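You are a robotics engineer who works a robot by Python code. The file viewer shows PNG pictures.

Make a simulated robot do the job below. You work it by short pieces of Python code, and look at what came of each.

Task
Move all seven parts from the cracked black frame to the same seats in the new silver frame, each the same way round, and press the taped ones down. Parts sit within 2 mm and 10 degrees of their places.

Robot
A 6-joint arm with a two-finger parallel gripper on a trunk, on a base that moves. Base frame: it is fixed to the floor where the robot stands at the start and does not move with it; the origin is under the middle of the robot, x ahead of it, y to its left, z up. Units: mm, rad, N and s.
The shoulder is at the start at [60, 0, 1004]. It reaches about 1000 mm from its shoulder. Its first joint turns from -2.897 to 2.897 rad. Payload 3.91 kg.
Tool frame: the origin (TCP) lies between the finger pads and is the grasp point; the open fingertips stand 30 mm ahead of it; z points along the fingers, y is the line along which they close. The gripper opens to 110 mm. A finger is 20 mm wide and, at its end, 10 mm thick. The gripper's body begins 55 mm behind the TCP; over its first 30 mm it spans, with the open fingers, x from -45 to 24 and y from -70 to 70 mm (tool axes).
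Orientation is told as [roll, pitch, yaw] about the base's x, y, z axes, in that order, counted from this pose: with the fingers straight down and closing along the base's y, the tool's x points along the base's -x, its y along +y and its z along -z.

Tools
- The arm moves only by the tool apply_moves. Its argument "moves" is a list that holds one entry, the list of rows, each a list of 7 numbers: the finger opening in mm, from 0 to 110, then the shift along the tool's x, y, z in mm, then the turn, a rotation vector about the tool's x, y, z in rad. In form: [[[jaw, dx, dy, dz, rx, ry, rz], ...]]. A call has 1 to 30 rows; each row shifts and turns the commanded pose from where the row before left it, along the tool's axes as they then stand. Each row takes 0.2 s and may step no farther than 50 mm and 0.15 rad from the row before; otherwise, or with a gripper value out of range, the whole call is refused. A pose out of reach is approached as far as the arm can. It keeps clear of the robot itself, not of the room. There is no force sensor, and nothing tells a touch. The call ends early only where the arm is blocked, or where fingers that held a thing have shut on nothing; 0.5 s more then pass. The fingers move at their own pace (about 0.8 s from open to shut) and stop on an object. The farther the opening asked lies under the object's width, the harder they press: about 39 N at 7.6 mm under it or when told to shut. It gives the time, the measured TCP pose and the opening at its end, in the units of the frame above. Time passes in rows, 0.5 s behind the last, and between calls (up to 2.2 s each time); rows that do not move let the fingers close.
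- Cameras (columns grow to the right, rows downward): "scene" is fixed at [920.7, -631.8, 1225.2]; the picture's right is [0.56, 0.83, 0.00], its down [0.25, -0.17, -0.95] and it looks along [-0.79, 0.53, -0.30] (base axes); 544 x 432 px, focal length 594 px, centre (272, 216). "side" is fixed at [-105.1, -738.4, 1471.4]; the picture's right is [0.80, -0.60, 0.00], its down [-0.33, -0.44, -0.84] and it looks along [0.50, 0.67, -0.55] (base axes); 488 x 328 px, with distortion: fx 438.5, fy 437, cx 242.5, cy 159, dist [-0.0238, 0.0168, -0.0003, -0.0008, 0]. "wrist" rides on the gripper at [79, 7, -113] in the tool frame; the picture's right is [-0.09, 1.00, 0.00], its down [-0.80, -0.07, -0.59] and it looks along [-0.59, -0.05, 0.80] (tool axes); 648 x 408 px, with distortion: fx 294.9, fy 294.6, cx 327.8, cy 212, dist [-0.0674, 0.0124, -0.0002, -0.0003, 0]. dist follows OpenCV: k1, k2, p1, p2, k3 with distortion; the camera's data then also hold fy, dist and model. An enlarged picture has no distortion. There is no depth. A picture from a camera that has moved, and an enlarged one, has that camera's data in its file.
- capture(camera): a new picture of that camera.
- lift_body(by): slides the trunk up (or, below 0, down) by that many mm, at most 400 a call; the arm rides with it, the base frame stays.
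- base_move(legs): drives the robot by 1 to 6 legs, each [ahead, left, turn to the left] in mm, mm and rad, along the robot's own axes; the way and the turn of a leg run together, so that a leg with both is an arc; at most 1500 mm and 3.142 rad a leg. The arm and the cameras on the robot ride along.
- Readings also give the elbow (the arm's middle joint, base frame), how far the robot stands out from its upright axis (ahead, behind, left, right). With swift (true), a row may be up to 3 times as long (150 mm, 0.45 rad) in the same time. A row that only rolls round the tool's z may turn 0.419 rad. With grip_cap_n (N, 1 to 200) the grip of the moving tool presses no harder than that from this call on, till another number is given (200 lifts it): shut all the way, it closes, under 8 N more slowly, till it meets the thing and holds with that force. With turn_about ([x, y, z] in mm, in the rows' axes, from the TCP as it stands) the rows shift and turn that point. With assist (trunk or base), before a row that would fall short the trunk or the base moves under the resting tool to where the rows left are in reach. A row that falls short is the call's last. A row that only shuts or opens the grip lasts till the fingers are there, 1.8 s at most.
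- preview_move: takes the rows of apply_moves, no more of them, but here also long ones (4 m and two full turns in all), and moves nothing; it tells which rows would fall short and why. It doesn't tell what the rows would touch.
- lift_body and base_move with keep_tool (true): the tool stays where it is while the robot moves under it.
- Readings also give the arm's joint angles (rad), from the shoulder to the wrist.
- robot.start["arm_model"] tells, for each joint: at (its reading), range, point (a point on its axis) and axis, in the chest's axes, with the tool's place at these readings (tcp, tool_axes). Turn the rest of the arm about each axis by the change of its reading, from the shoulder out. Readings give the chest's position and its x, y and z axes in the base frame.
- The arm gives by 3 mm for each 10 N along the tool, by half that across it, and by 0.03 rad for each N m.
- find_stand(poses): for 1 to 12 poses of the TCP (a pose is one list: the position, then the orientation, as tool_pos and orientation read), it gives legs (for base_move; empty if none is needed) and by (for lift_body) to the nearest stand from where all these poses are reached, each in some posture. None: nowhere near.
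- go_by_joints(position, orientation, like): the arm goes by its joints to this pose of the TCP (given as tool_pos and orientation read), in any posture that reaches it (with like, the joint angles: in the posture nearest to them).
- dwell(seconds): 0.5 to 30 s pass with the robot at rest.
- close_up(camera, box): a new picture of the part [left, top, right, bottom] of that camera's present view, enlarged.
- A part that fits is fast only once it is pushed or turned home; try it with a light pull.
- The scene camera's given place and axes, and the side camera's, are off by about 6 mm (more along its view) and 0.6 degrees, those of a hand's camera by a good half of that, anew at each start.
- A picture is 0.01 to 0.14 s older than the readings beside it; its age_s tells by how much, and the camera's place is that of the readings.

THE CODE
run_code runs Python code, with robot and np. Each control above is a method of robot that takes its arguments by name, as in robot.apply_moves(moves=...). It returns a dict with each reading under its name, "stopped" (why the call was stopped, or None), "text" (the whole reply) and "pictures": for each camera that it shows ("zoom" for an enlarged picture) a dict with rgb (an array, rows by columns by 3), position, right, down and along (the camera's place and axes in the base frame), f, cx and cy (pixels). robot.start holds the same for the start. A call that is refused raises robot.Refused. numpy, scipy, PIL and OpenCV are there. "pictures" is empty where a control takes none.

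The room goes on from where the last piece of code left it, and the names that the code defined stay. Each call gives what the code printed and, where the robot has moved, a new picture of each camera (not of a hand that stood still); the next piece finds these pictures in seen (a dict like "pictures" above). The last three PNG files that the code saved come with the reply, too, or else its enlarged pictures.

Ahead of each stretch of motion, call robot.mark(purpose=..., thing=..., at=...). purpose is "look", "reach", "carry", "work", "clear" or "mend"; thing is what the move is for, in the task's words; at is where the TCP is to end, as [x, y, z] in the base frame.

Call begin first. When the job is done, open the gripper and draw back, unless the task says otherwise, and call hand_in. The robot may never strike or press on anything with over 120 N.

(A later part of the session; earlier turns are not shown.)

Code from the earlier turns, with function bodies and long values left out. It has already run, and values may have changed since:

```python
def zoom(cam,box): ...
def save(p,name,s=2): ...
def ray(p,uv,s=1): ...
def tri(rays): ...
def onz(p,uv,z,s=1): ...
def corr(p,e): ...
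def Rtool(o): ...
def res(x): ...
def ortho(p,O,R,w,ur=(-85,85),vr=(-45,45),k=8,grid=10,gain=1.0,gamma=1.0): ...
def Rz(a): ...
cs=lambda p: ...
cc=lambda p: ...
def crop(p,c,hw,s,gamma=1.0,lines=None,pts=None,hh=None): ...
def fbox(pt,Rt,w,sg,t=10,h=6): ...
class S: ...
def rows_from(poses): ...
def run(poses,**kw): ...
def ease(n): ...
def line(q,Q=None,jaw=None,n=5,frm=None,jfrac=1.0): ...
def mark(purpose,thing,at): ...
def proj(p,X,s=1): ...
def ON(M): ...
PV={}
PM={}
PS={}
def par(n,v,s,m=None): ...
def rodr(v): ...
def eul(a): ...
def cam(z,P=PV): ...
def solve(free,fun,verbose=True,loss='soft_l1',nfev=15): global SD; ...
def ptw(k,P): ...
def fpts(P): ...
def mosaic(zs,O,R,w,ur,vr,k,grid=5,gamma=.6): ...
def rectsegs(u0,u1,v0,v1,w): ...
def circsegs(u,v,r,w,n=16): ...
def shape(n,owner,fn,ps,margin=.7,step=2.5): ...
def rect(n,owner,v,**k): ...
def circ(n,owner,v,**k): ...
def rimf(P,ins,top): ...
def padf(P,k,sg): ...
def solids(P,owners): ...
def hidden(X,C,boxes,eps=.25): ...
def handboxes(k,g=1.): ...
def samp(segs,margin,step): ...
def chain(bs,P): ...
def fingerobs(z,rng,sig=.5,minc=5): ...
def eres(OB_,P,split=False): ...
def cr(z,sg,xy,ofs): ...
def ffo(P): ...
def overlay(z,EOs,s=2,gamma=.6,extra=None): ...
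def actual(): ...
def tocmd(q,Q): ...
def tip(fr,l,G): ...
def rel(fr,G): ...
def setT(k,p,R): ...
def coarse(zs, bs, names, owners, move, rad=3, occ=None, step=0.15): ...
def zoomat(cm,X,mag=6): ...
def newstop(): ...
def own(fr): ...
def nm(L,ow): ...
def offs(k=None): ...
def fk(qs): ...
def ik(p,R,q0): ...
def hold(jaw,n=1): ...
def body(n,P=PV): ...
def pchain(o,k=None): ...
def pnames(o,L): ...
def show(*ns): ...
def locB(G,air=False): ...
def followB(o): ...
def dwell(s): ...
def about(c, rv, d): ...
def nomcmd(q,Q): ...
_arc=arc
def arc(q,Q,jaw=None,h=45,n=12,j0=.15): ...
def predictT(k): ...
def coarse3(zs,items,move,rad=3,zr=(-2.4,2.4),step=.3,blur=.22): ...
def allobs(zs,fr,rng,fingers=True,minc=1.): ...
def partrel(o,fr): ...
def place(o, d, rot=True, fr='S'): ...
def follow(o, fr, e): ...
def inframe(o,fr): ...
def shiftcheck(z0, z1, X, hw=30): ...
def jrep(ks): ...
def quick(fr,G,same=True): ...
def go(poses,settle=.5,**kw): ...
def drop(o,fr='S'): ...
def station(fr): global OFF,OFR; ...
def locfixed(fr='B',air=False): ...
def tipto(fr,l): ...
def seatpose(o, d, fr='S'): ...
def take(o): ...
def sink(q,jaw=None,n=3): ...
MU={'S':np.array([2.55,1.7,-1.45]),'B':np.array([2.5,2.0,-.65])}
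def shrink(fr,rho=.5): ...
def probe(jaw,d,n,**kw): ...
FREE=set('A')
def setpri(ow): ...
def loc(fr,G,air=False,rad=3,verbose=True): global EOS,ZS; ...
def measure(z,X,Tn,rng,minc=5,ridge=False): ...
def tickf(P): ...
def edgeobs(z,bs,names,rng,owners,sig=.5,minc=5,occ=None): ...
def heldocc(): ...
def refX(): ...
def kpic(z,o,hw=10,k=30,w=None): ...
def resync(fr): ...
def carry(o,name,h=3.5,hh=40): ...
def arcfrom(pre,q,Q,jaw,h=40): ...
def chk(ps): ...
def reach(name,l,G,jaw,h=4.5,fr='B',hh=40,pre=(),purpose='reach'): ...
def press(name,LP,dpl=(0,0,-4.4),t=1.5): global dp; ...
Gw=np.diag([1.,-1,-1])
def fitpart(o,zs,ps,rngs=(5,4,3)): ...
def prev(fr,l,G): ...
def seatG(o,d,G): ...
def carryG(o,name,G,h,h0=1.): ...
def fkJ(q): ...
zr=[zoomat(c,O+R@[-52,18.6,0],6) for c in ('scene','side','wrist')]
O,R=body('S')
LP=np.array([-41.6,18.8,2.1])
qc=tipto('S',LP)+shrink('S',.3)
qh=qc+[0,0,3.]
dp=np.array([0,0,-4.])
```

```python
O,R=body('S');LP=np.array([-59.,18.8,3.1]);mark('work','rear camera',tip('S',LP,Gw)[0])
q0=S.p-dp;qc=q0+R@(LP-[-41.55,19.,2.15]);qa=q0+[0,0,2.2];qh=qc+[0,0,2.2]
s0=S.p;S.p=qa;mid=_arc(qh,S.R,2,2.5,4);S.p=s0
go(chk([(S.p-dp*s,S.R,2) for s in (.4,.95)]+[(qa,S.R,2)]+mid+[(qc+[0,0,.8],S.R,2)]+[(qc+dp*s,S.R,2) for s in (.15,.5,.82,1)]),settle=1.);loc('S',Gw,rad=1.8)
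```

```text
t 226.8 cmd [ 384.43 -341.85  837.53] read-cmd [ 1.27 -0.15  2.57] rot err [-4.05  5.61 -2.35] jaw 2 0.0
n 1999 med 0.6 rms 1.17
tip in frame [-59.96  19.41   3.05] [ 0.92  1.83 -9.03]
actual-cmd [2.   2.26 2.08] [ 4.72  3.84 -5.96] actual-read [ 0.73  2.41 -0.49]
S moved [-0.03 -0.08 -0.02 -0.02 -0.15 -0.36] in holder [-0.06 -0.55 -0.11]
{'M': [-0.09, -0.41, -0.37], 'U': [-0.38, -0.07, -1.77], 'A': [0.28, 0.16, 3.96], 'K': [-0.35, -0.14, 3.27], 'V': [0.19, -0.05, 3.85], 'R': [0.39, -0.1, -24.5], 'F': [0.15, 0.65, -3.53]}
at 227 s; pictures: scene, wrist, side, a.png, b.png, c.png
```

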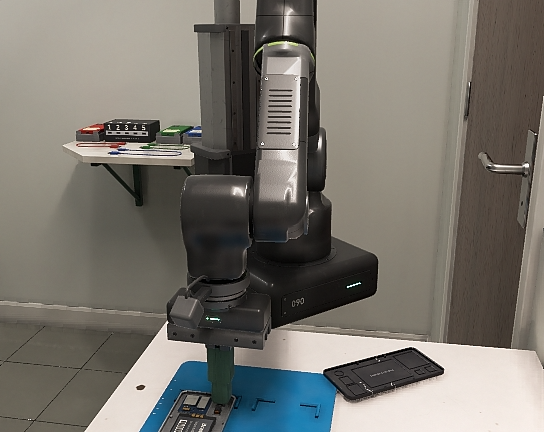

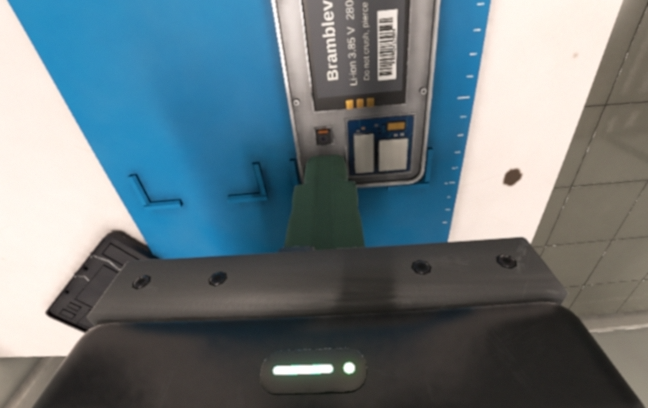

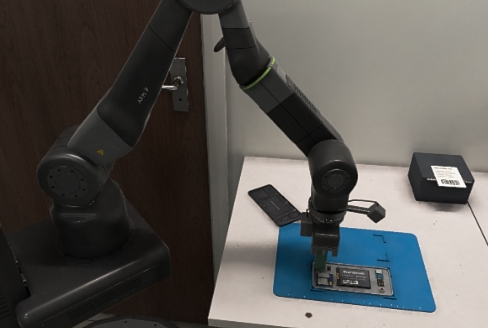

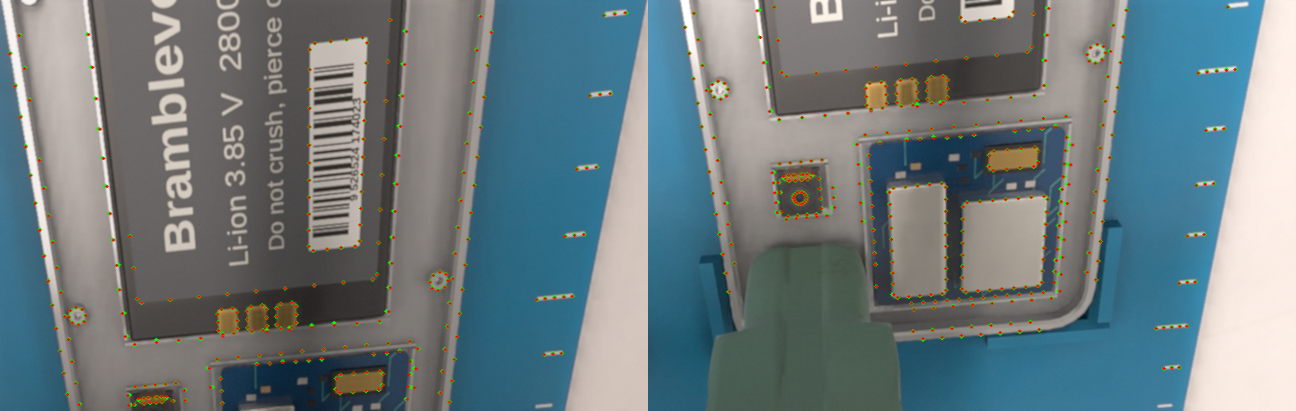

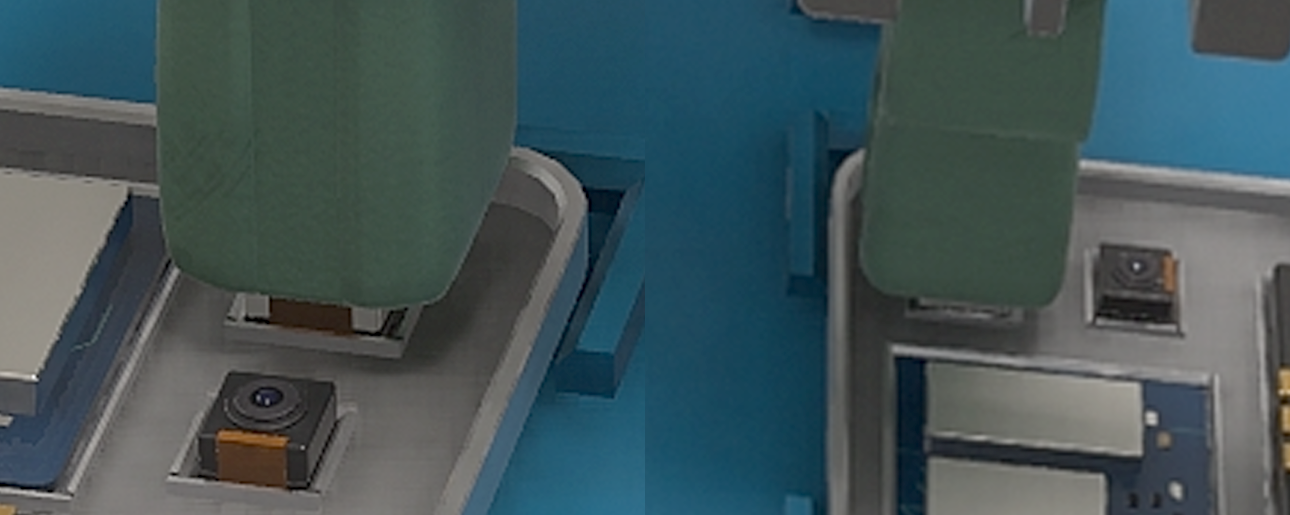

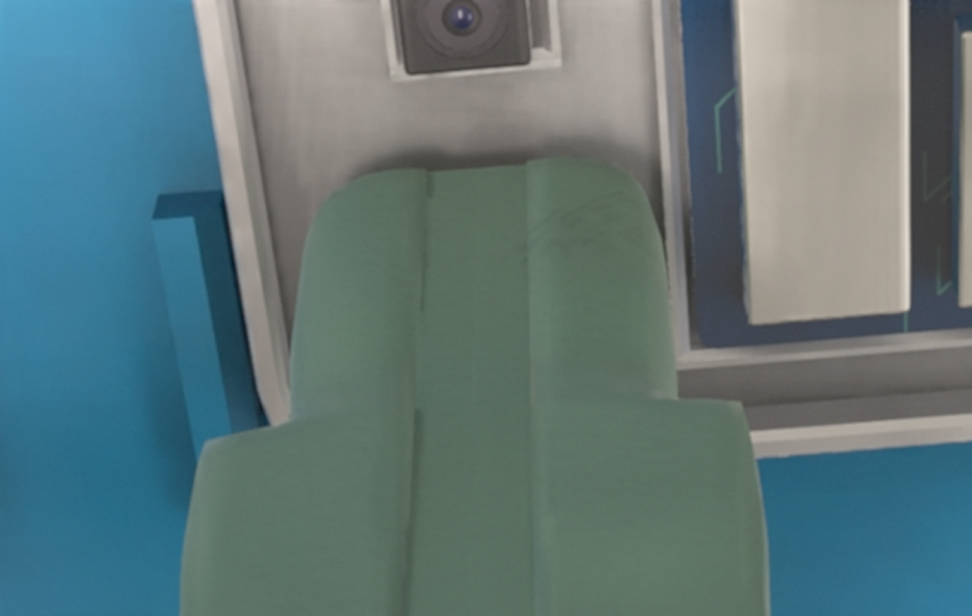

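```python
O,R=body('S');q1=S.p-dp*1.5;qe=q1+np.array([-25,45,130.]);Qe=rodr([0,0,-.12])@S.R
mark('clear','silver frame',qe+MU['S'])
ps=[(S.p-dp*s,S.R,2) for s in (.4,.95,1.5)]
for s in ease(9):
    ps.append((q1+(qe-q1)*[s*s,s*s,s],rodr([0,0,-.12*s*s])@S.R,60 if s>.1 else 2))
go(chk(ps))
O,R=body('S');zs=[zoomat('side',O+R@[u,0,0],6) for u in (-35,35)]+[zoomat('scene',O+R@[-45,0,0],6)]
keep=lambda L:[o for o in L if o['bs'][0]=='S']
PM['S']=PV['S'].copy();PS['S']=np.array([.3,.3,.01,.0002,.0002,.005]);setpri(own('S'))
for rng in (4,3,2):
    EO=keep(allobs(zs,'S',rng,False));solve(['S']+['q'+o for o in own('S')],lambda P:eres(EO,P),nfev=5)
print({o:np.round(PV['q'+o][[0,1,5]]*[1,1,57.3],2).tolist() for o in own('S')})
save(mosaic(zs[:2],O,R,0,(-78,82),(-40,40),8,0,.8),'a.png',1)
z=zoomat('side',O+R@[0,-8,0],5);save(crop(cam(z),proj(cam(z),O+R@[56.63,-11.03,6.83]),85,650/170,.7,hh=68)[:515,:645],'b.png',1)
save(255*(zs[2]['rgb']/255.)**.8,'c.png',2)
```

```text
t 230.1 cmd [ 359.43 -296.85  973.53] read-cmd [ 1.57 -2.15 -1.93] rot err [-4.76  6.23 -0.36] jaw 60 59.5
n 1672 med 0.62 rms 1.47
n 1677 med 0.56 rms 1.25
n 1681 med 0.55 rms 1.24
{'M': [-0.17, -0.33, -0.03], 'U': [-0.3, -0.15, -0.21], 'A': [0.24, 0.13, 0.21], 'K': [-0.31, -0.26, 0.08], 'V': [0.19, -0.16, 0.21], 'R': [0.57, -0.04, -0.37], 'F': [0.14, 0.68, 0.04]}
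at 230 s; pictures: scene, wrist, side, a.png, b.png, c.png
```

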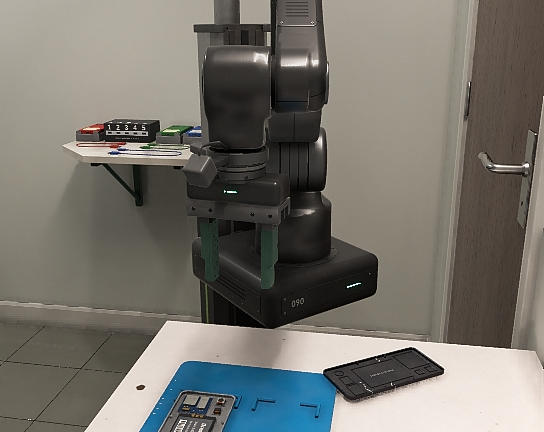

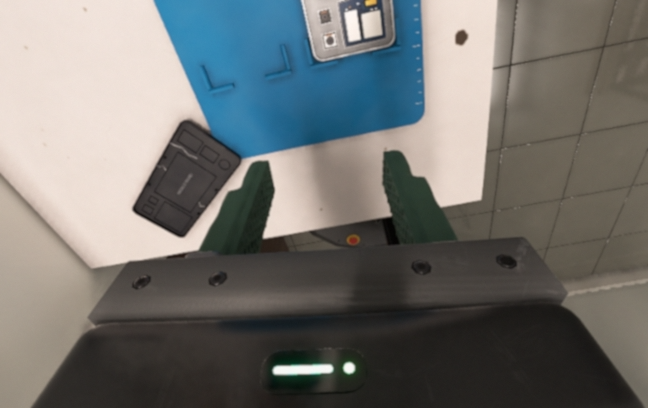

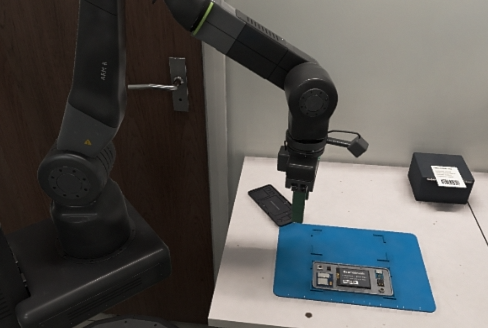

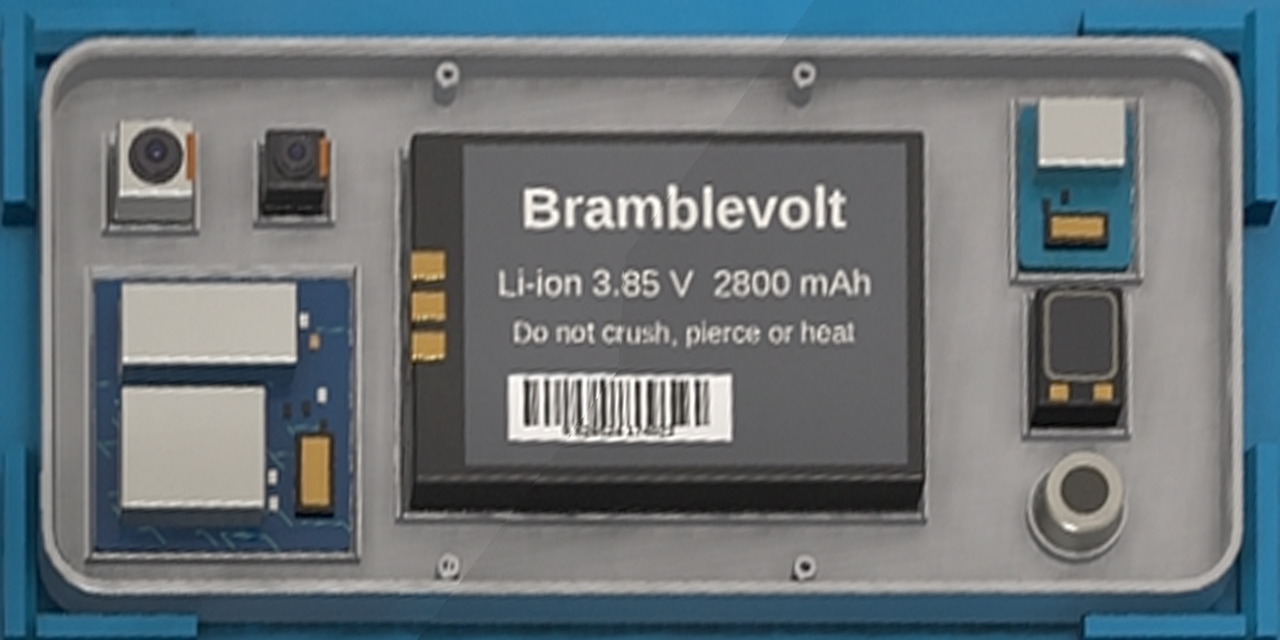

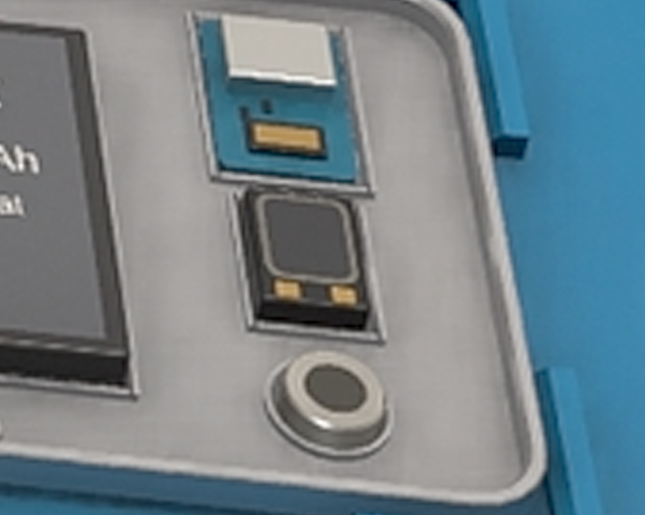

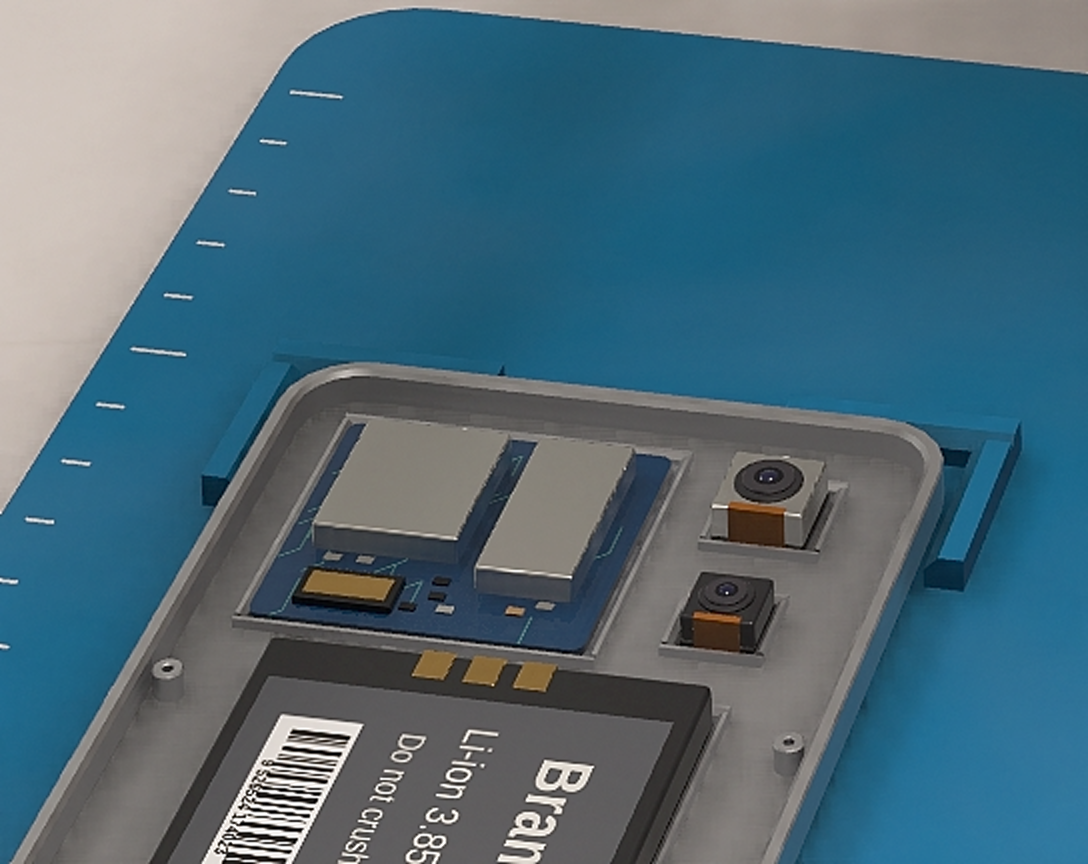

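```python
for o in 'RFMA': fitpart(o,zs,[1,1,.5,.05,.05,.1],(3,2))
print('black frame moved',(PV['B']-PV['B0'])*[1,1,1,57.3,57.3,57.3])
c=[(n,v['cam'],v.get('k'),v['rgb'].shape,round(v['f'])) for n,v in list(globals().items()) if isinstance(v,dict) and 'rgb' in v and 'cam' in v];print(c)
Ob,Rb=body('B0');p0=dict(robot.start['pictures']['side'],cam='side',k=0);p1=dict(robot.start['pictures']['scene'],cam='scene',k=0)
early=[v for n,v in list(globals().items()) if isinstance(v,dict) and 'rgb' in v and v.get('cam') in ('scene','side') and v.get('k',0)==0]
ims=[ortho(cam(p),Ob,Rb,1,(-78,82),(-40,40),4,0,gamma=.7) for p in (early+[p0,p1,p0,p1])[:4]]
save(np.vstack([np.hstack(ims[:2]),np.hstack(ims[2:])]),'a.png',1)
```

```text
n 88 med 0.4 rms 0.72
qR [ 0.59 -0.01  0.05  5.78  4.5  -1.83] +- [0.04 0.05 0.03 8.24 5.86 8.63]
n 119 med 0.46 rms 0.98
qF [  0.22   0.7    0.07   7.55 -10.06   9.39] +- [ 0.06  0.08  0.03 16.41 11.07 15.25]
n 288 med 0.71 rms 1.46
qM [-0.27 -0.32  0.05 -1.64 21.93 -0.61] +- [0.02 0.01 0.02 1.45 1.38 1.31]
n 278 med 0.33 rms 0.42
qA [ 0.23  0.12  0.   -0.09 -2.1   3.37] +- [0.02 0.02 0.03 1.2  1.14 0.89]
black frame moved [ 0.58  3.74 -0.    0.17  0.02  2.07]
[('z', 'side', 124, (327, 488, 3), 2157), ('A1', 'scene', 0, (432, 544, 3), 3561), ('A2', 'scene', 0, (432, 544, 3), 3561), ('A3', 'side', 0, (327, 488, 3), 2599), ('B1', 'scene', 0, (432, 544, 3), 3561), ('B2', 'side', 0, (327, 488, 3), 2575), ('B3', 'side', 0, (327, 488, 3), 2567), ('F1', 'scene', 0, (432, 544, 3), 2690), ('F2', 'side', 0, (327, 488, 3), 1296), ('F4', 'scene', 0, (432, 544, 3), 3561), ('F5', 'scene', 0, (432, 544, 3), 3561), ('F6', 'wrist', 0, (411, 648, 3), 1705), ('F7', 'wrist', 0, (411, 648, 3), 1692), ('W1a', 'wrist', 1, (411, 648, 3), 773), ('ZM0', 'wrist', 87, (411, 648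, 3), 1758), ('ZF0', 'wrist', 106, (411, 648, 3), 1758), ('ZF1', 'wrist', 110, (411, 648, 3), 1758)]
at 230 s; pictures: a.png
```

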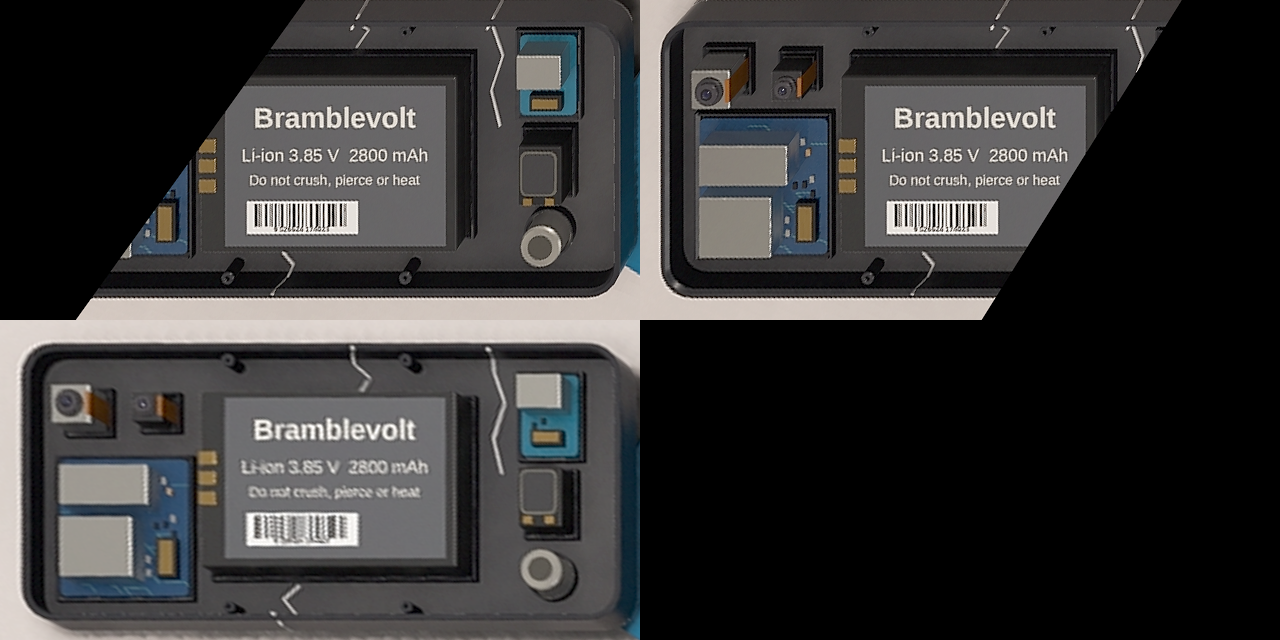

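Request:
hand_in()

```text
Handed in.
```

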